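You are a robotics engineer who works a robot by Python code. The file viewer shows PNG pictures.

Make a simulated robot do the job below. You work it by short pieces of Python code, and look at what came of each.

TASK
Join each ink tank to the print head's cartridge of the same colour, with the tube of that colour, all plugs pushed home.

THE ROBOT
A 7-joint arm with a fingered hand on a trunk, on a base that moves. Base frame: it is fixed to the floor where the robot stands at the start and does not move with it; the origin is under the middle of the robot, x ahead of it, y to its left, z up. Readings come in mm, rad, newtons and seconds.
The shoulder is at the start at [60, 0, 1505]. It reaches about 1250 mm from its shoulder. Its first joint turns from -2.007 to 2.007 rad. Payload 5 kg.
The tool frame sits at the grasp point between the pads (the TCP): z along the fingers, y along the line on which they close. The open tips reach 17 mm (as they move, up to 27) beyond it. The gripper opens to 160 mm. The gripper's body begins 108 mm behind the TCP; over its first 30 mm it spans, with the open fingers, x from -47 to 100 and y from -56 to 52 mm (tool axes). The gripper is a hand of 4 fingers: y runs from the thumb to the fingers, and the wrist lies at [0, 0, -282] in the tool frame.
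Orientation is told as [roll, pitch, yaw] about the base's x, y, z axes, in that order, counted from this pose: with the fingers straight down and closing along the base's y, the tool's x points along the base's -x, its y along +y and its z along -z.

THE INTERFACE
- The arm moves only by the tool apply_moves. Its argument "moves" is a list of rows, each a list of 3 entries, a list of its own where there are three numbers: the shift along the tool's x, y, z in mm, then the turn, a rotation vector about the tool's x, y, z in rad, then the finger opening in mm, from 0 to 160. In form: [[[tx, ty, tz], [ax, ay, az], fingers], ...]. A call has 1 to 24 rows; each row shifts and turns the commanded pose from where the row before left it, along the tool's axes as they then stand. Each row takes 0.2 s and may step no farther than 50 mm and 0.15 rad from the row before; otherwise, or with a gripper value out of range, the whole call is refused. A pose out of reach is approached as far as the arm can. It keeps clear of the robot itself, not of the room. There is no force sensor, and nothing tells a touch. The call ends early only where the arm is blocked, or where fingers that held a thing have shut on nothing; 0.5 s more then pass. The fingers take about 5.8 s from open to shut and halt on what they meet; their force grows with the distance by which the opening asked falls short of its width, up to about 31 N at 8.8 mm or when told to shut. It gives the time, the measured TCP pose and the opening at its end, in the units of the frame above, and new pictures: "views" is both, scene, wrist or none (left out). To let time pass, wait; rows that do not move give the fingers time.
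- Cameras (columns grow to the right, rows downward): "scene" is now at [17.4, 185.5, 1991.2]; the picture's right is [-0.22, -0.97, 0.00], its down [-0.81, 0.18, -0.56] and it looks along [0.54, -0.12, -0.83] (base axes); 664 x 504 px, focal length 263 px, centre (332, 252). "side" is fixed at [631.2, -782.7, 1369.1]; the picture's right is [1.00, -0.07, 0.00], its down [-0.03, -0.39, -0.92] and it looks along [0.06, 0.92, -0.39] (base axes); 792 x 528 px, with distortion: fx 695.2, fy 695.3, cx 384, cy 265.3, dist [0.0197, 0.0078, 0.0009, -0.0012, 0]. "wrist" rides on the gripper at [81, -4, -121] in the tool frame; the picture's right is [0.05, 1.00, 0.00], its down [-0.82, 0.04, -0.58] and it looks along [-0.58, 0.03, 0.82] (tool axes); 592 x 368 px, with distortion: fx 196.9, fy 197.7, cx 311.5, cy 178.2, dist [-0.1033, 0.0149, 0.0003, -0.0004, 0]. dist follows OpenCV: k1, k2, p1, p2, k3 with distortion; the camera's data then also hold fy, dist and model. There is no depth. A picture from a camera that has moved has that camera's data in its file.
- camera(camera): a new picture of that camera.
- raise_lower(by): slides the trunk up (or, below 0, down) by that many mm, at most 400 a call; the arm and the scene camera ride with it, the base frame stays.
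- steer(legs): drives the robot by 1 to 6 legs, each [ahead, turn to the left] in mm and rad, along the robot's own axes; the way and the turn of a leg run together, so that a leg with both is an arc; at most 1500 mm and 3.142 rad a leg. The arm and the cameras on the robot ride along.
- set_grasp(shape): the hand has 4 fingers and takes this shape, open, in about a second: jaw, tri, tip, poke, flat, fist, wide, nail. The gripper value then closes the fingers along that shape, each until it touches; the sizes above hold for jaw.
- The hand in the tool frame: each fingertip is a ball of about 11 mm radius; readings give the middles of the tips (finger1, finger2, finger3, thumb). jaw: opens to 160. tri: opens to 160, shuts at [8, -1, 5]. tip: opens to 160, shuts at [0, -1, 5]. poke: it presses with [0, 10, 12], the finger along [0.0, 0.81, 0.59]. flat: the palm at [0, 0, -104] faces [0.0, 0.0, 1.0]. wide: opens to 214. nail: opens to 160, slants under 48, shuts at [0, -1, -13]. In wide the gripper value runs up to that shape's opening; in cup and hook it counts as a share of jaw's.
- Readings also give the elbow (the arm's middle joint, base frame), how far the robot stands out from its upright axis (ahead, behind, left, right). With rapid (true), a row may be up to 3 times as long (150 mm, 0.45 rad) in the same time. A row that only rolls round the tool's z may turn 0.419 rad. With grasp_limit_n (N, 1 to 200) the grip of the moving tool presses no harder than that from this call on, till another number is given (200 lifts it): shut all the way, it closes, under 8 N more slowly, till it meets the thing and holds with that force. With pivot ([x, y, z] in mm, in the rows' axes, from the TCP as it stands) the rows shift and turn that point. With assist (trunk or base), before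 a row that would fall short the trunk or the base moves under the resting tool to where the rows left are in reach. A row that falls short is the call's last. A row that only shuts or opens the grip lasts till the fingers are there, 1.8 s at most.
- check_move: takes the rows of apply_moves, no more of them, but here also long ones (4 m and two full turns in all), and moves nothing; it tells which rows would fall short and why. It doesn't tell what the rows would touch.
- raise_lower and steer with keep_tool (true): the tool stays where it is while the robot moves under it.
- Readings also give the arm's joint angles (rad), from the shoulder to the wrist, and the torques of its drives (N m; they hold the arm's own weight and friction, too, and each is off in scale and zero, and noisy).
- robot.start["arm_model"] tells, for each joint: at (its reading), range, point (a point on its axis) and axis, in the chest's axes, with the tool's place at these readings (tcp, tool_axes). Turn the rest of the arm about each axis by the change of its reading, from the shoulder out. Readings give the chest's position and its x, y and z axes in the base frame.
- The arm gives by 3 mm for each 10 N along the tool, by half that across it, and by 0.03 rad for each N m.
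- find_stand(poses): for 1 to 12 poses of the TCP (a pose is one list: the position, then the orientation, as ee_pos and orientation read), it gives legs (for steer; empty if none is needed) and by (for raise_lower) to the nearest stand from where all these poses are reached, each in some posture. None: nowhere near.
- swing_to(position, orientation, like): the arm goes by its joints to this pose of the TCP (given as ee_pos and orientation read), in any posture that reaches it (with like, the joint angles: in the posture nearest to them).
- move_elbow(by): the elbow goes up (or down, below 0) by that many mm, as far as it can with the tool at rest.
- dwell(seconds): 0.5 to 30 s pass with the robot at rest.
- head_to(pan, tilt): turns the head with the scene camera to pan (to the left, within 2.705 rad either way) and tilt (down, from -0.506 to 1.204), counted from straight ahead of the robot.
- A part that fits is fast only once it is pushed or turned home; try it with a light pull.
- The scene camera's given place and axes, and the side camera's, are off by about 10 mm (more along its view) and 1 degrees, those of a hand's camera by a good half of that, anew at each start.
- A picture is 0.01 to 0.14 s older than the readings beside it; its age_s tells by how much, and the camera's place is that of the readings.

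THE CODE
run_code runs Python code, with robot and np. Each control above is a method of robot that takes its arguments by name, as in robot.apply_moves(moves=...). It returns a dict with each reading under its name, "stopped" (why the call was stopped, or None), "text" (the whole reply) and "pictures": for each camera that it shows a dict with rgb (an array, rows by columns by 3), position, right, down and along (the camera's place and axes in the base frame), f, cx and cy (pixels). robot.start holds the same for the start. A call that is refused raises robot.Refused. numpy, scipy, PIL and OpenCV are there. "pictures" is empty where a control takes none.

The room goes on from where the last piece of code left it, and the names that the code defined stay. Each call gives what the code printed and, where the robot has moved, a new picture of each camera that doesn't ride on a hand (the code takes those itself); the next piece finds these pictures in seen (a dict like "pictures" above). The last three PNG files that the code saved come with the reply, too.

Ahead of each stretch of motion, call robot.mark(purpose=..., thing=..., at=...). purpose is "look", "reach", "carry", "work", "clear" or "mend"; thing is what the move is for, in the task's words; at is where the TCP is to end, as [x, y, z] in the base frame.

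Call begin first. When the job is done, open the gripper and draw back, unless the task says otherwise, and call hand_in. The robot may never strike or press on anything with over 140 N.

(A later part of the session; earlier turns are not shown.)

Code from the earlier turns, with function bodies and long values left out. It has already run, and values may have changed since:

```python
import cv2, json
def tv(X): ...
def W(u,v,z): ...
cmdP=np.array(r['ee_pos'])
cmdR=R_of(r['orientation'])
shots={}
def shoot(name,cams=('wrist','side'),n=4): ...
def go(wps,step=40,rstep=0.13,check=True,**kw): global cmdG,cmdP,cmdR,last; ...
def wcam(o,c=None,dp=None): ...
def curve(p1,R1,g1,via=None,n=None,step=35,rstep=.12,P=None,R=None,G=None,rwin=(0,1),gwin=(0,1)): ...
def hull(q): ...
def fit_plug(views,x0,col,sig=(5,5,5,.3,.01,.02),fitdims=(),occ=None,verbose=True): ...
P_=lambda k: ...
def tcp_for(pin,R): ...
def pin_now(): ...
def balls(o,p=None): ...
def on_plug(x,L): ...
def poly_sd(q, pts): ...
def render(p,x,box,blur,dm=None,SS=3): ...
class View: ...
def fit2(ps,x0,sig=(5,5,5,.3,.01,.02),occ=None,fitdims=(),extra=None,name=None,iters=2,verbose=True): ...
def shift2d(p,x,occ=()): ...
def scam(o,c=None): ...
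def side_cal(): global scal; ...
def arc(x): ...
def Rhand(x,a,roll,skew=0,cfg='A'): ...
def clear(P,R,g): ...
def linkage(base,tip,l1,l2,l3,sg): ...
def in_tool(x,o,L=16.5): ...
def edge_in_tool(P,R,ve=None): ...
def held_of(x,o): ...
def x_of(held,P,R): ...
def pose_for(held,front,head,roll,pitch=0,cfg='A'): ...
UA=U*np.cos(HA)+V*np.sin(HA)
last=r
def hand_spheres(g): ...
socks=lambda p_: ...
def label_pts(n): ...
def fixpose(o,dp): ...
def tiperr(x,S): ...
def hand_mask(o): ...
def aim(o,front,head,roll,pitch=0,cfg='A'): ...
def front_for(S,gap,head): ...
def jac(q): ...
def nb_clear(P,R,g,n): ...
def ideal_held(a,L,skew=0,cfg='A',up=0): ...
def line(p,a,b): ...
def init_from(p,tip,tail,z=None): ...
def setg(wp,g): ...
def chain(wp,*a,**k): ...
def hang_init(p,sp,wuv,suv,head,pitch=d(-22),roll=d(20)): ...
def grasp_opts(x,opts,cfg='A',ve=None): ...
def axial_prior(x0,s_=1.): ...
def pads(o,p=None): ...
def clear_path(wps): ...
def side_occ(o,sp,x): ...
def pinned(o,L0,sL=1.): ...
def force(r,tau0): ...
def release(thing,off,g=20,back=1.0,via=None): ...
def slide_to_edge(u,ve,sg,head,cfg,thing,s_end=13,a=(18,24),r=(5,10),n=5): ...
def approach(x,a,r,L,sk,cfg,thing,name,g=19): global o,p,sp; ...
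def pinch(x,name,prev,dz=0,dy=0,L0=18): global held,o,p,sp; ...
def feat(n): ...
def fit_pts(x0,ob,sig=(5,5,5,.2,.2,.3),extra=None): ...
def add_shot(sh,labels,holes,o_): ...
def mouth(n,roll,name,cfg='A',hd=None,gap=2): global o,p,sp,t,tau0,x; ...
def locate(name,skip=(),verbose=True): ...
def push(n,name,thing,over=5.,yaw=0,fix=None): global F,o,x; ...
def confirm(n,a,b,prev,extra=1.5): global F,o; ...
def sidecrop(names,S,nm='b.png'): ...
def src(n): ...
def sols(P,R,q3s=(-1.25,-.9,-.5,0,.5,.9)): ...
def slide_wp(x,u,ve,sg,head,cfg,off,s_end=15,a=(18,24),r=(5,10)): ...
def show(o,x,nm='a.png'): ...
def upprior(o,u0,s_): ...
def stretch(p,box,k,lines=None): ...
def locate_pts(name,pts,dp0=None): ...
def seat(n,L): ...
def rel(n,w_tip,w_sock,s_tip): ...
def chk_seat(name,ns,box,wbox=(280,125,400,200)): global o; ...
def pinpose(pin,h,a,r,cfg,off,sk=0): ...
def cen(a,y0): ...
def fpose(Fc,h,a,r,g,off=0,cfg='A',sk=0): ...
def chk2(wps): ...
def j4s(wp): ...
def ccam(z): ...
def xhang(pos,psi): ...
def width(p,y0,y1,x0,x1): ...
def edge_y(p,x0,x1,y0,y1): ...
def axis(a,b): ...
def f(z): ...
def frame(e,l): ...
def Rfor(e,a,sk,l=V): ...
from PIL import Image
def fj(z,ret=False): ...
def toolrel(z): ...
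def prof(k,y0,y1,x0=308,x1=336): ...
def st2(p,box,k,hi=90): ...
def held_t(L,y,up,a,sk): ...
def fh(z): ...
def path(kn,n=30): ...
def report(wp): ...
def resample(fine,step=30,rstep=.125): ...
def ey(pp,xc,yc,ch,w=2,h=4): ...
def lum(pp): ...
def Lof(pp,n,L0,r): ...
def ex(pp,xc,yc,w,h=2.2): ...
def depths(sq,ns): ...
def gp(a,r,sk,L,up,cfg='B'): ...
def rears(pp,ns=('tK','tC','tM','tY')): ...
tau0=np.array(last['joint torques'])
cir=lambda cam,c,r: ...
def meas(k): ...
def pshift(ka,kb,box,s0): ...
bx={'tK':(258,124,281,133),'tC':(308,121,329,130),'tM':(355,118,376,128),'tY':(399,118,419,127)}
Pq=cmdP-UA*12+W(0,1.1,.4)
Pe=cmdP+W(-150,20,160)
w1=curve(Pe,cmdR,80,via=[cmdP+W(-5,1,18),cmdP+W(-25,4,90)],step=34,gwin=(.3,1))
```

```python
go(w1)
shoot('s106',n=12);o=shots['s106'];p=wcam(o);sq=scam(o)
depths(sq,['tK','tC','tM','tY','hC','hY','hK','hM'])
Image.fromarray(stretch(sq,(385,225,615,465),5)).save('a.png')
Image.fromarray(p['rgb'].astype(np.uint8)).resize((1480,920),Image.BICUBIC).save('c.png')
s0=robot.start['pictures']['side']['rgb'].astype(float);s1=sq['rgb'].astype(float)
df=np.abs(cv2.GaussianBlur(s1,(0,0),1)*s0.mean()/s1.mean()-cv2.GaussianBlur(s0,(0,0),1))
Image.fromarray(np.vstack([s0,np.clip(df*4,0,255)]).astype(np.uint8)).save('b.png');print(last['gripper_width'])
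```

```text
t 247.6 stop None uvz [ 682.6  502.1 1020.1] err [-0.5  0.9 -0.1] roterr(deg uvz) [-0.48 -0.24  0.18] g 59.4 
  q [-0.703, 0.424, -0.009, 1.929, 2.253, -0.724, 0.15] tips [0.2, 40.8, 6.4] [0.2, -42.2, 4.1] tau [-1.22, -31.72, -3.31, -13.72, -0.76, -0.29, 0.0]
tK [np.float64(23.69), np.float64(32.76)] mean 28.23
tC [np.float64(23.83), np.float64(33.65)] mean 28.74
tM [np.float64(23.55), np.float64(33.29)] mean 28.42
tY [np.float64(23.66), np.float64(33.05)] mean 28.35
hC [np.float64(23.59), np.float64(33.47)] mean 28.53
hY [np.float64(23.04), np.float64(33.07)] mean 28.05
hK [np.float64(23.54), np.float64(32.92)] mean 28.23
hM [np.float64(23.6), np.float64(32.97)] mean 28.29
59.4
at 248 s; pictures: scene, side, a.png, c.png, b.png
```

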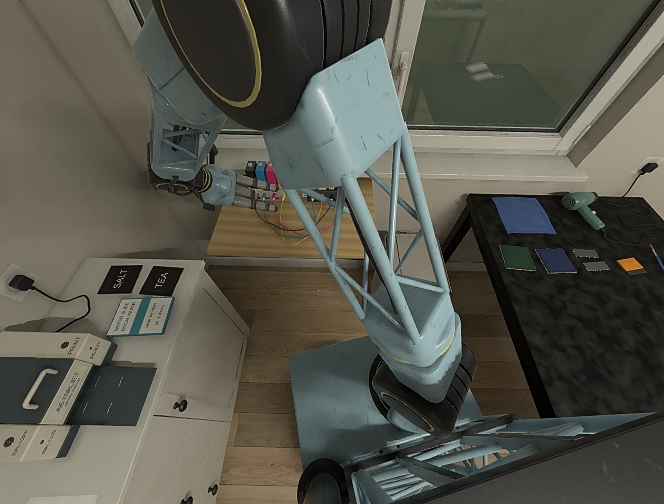

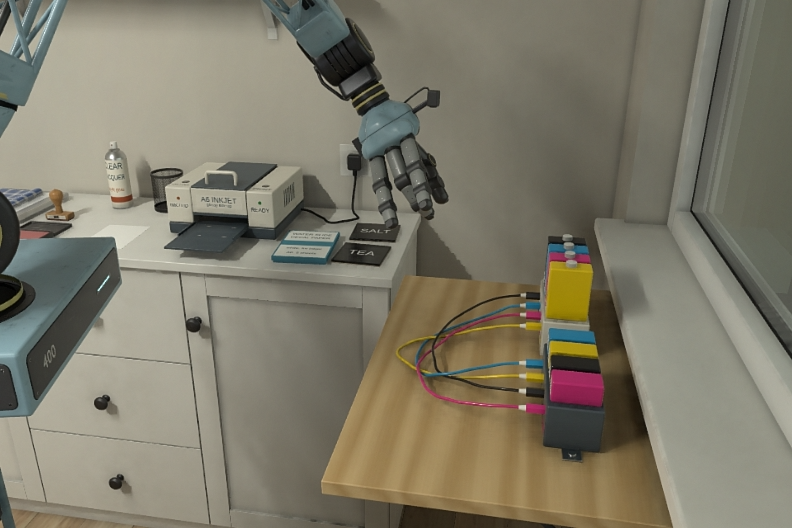

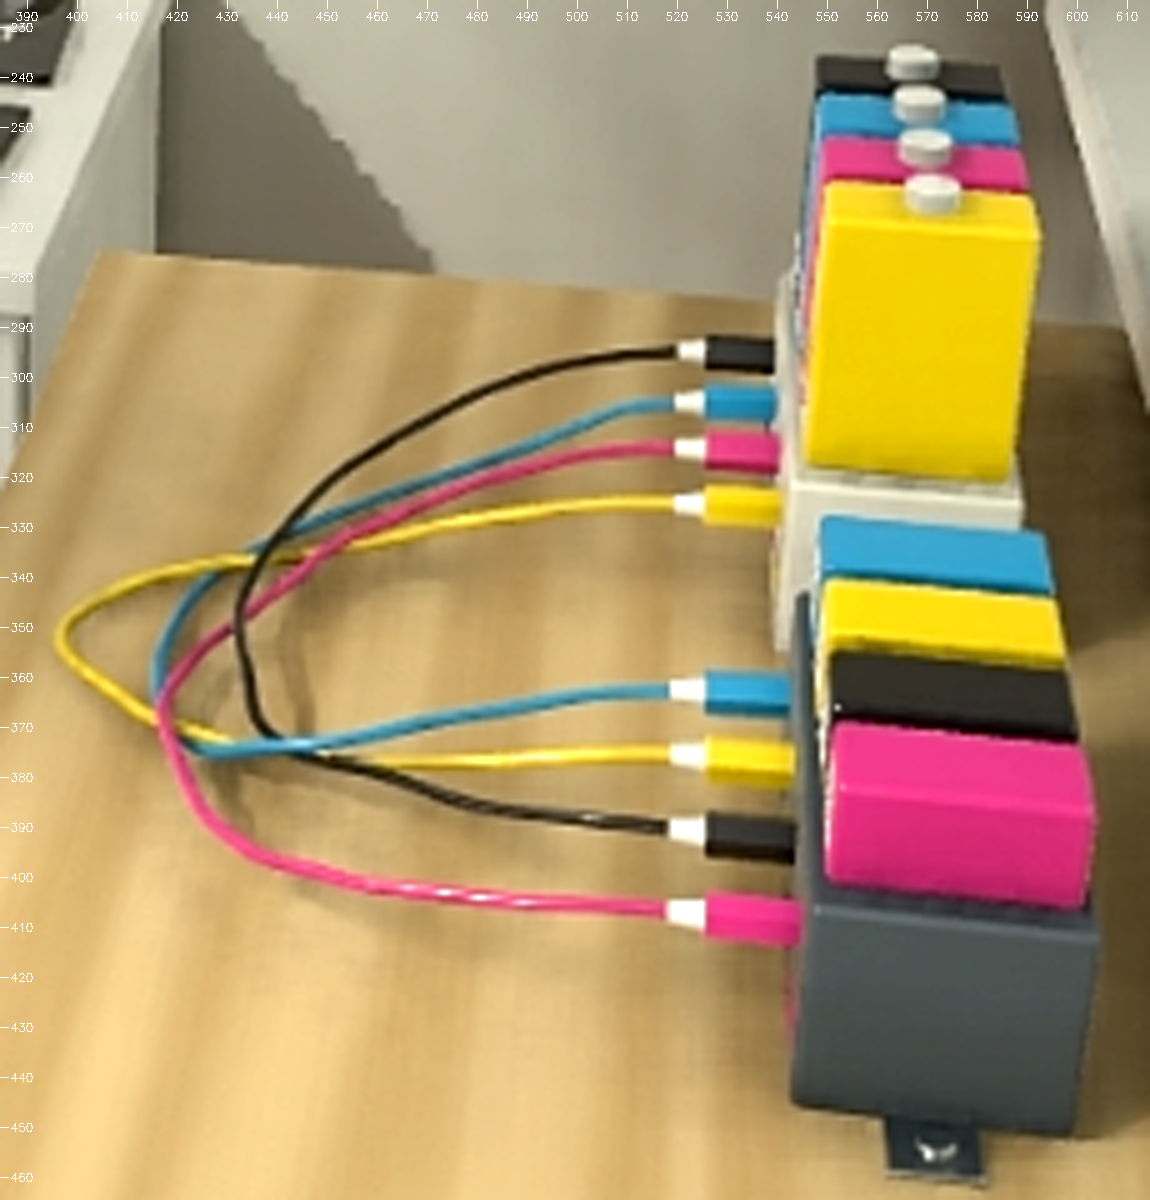

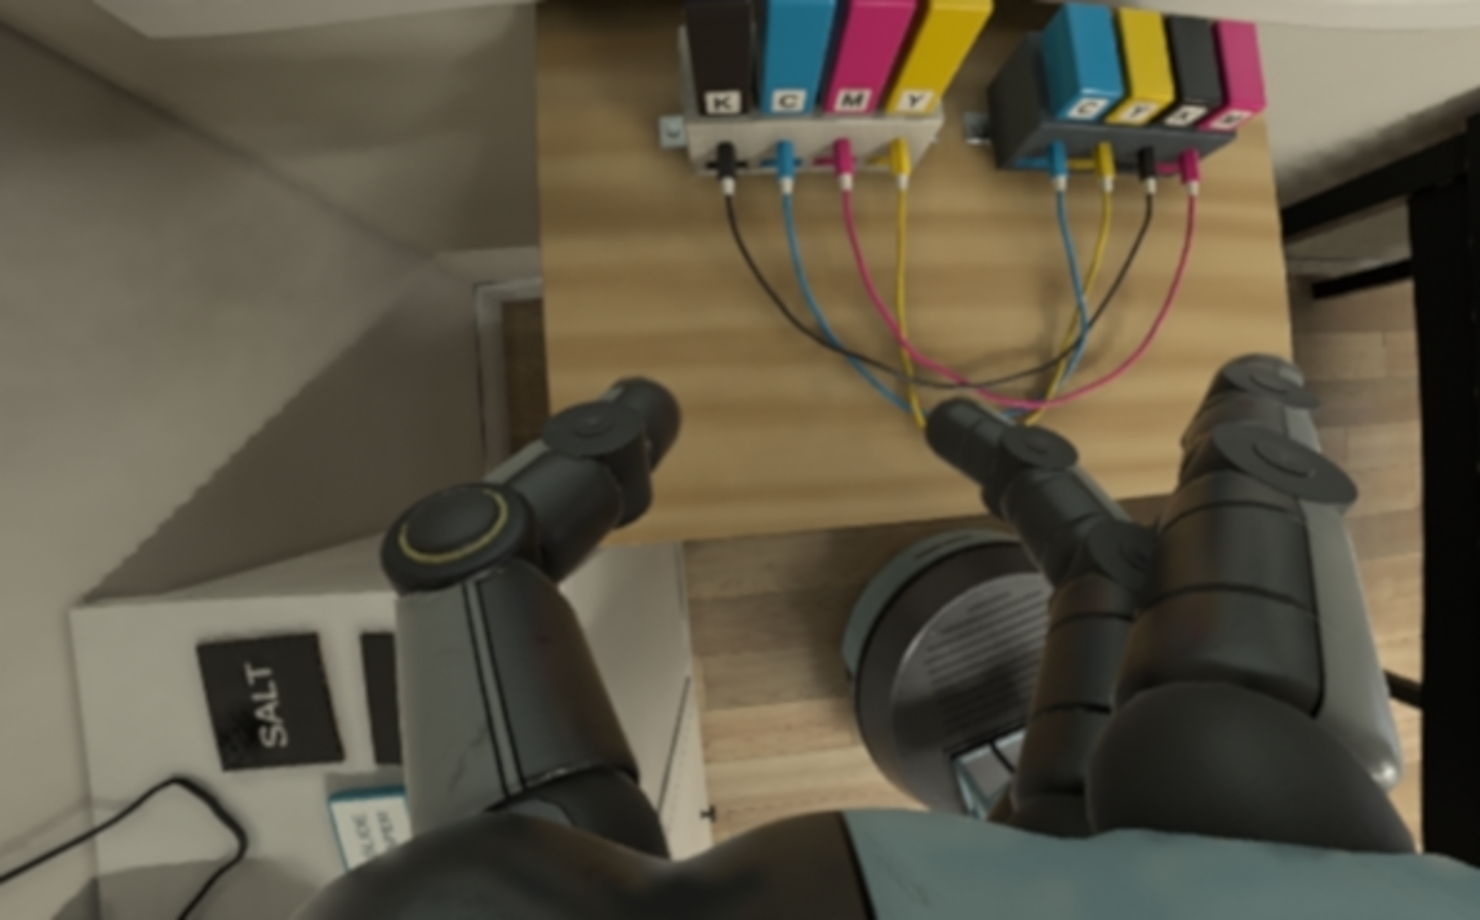

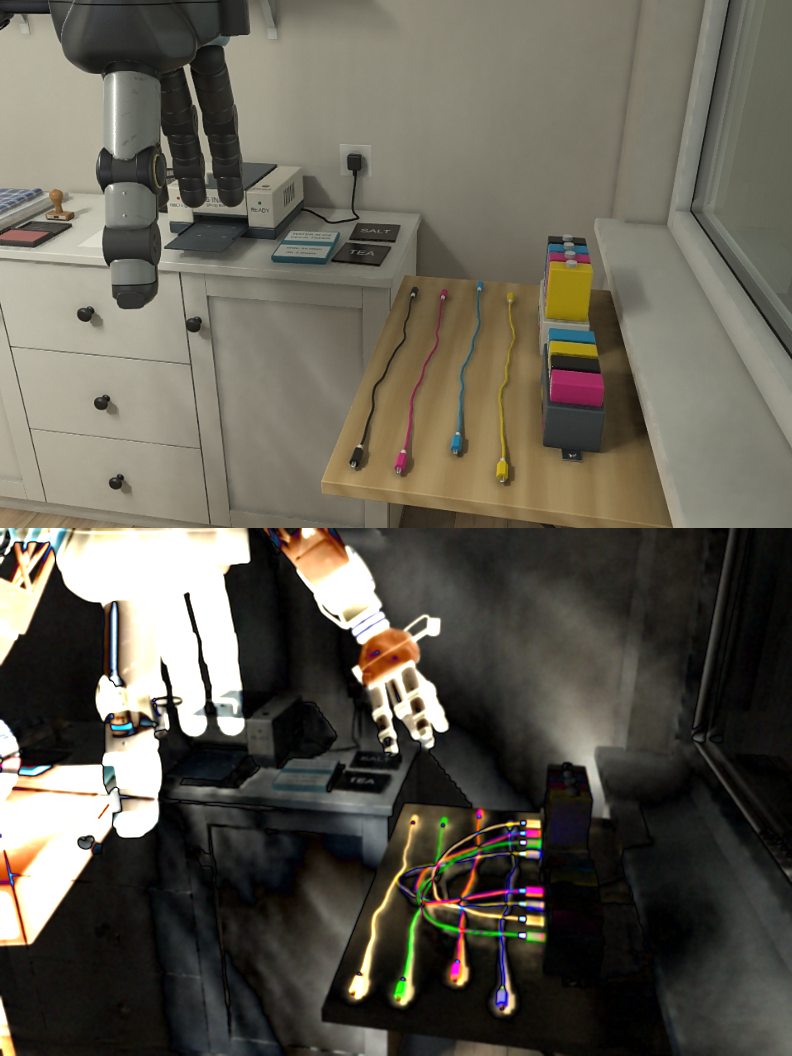

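Request:
hand_in()

```text
Handed in.
```

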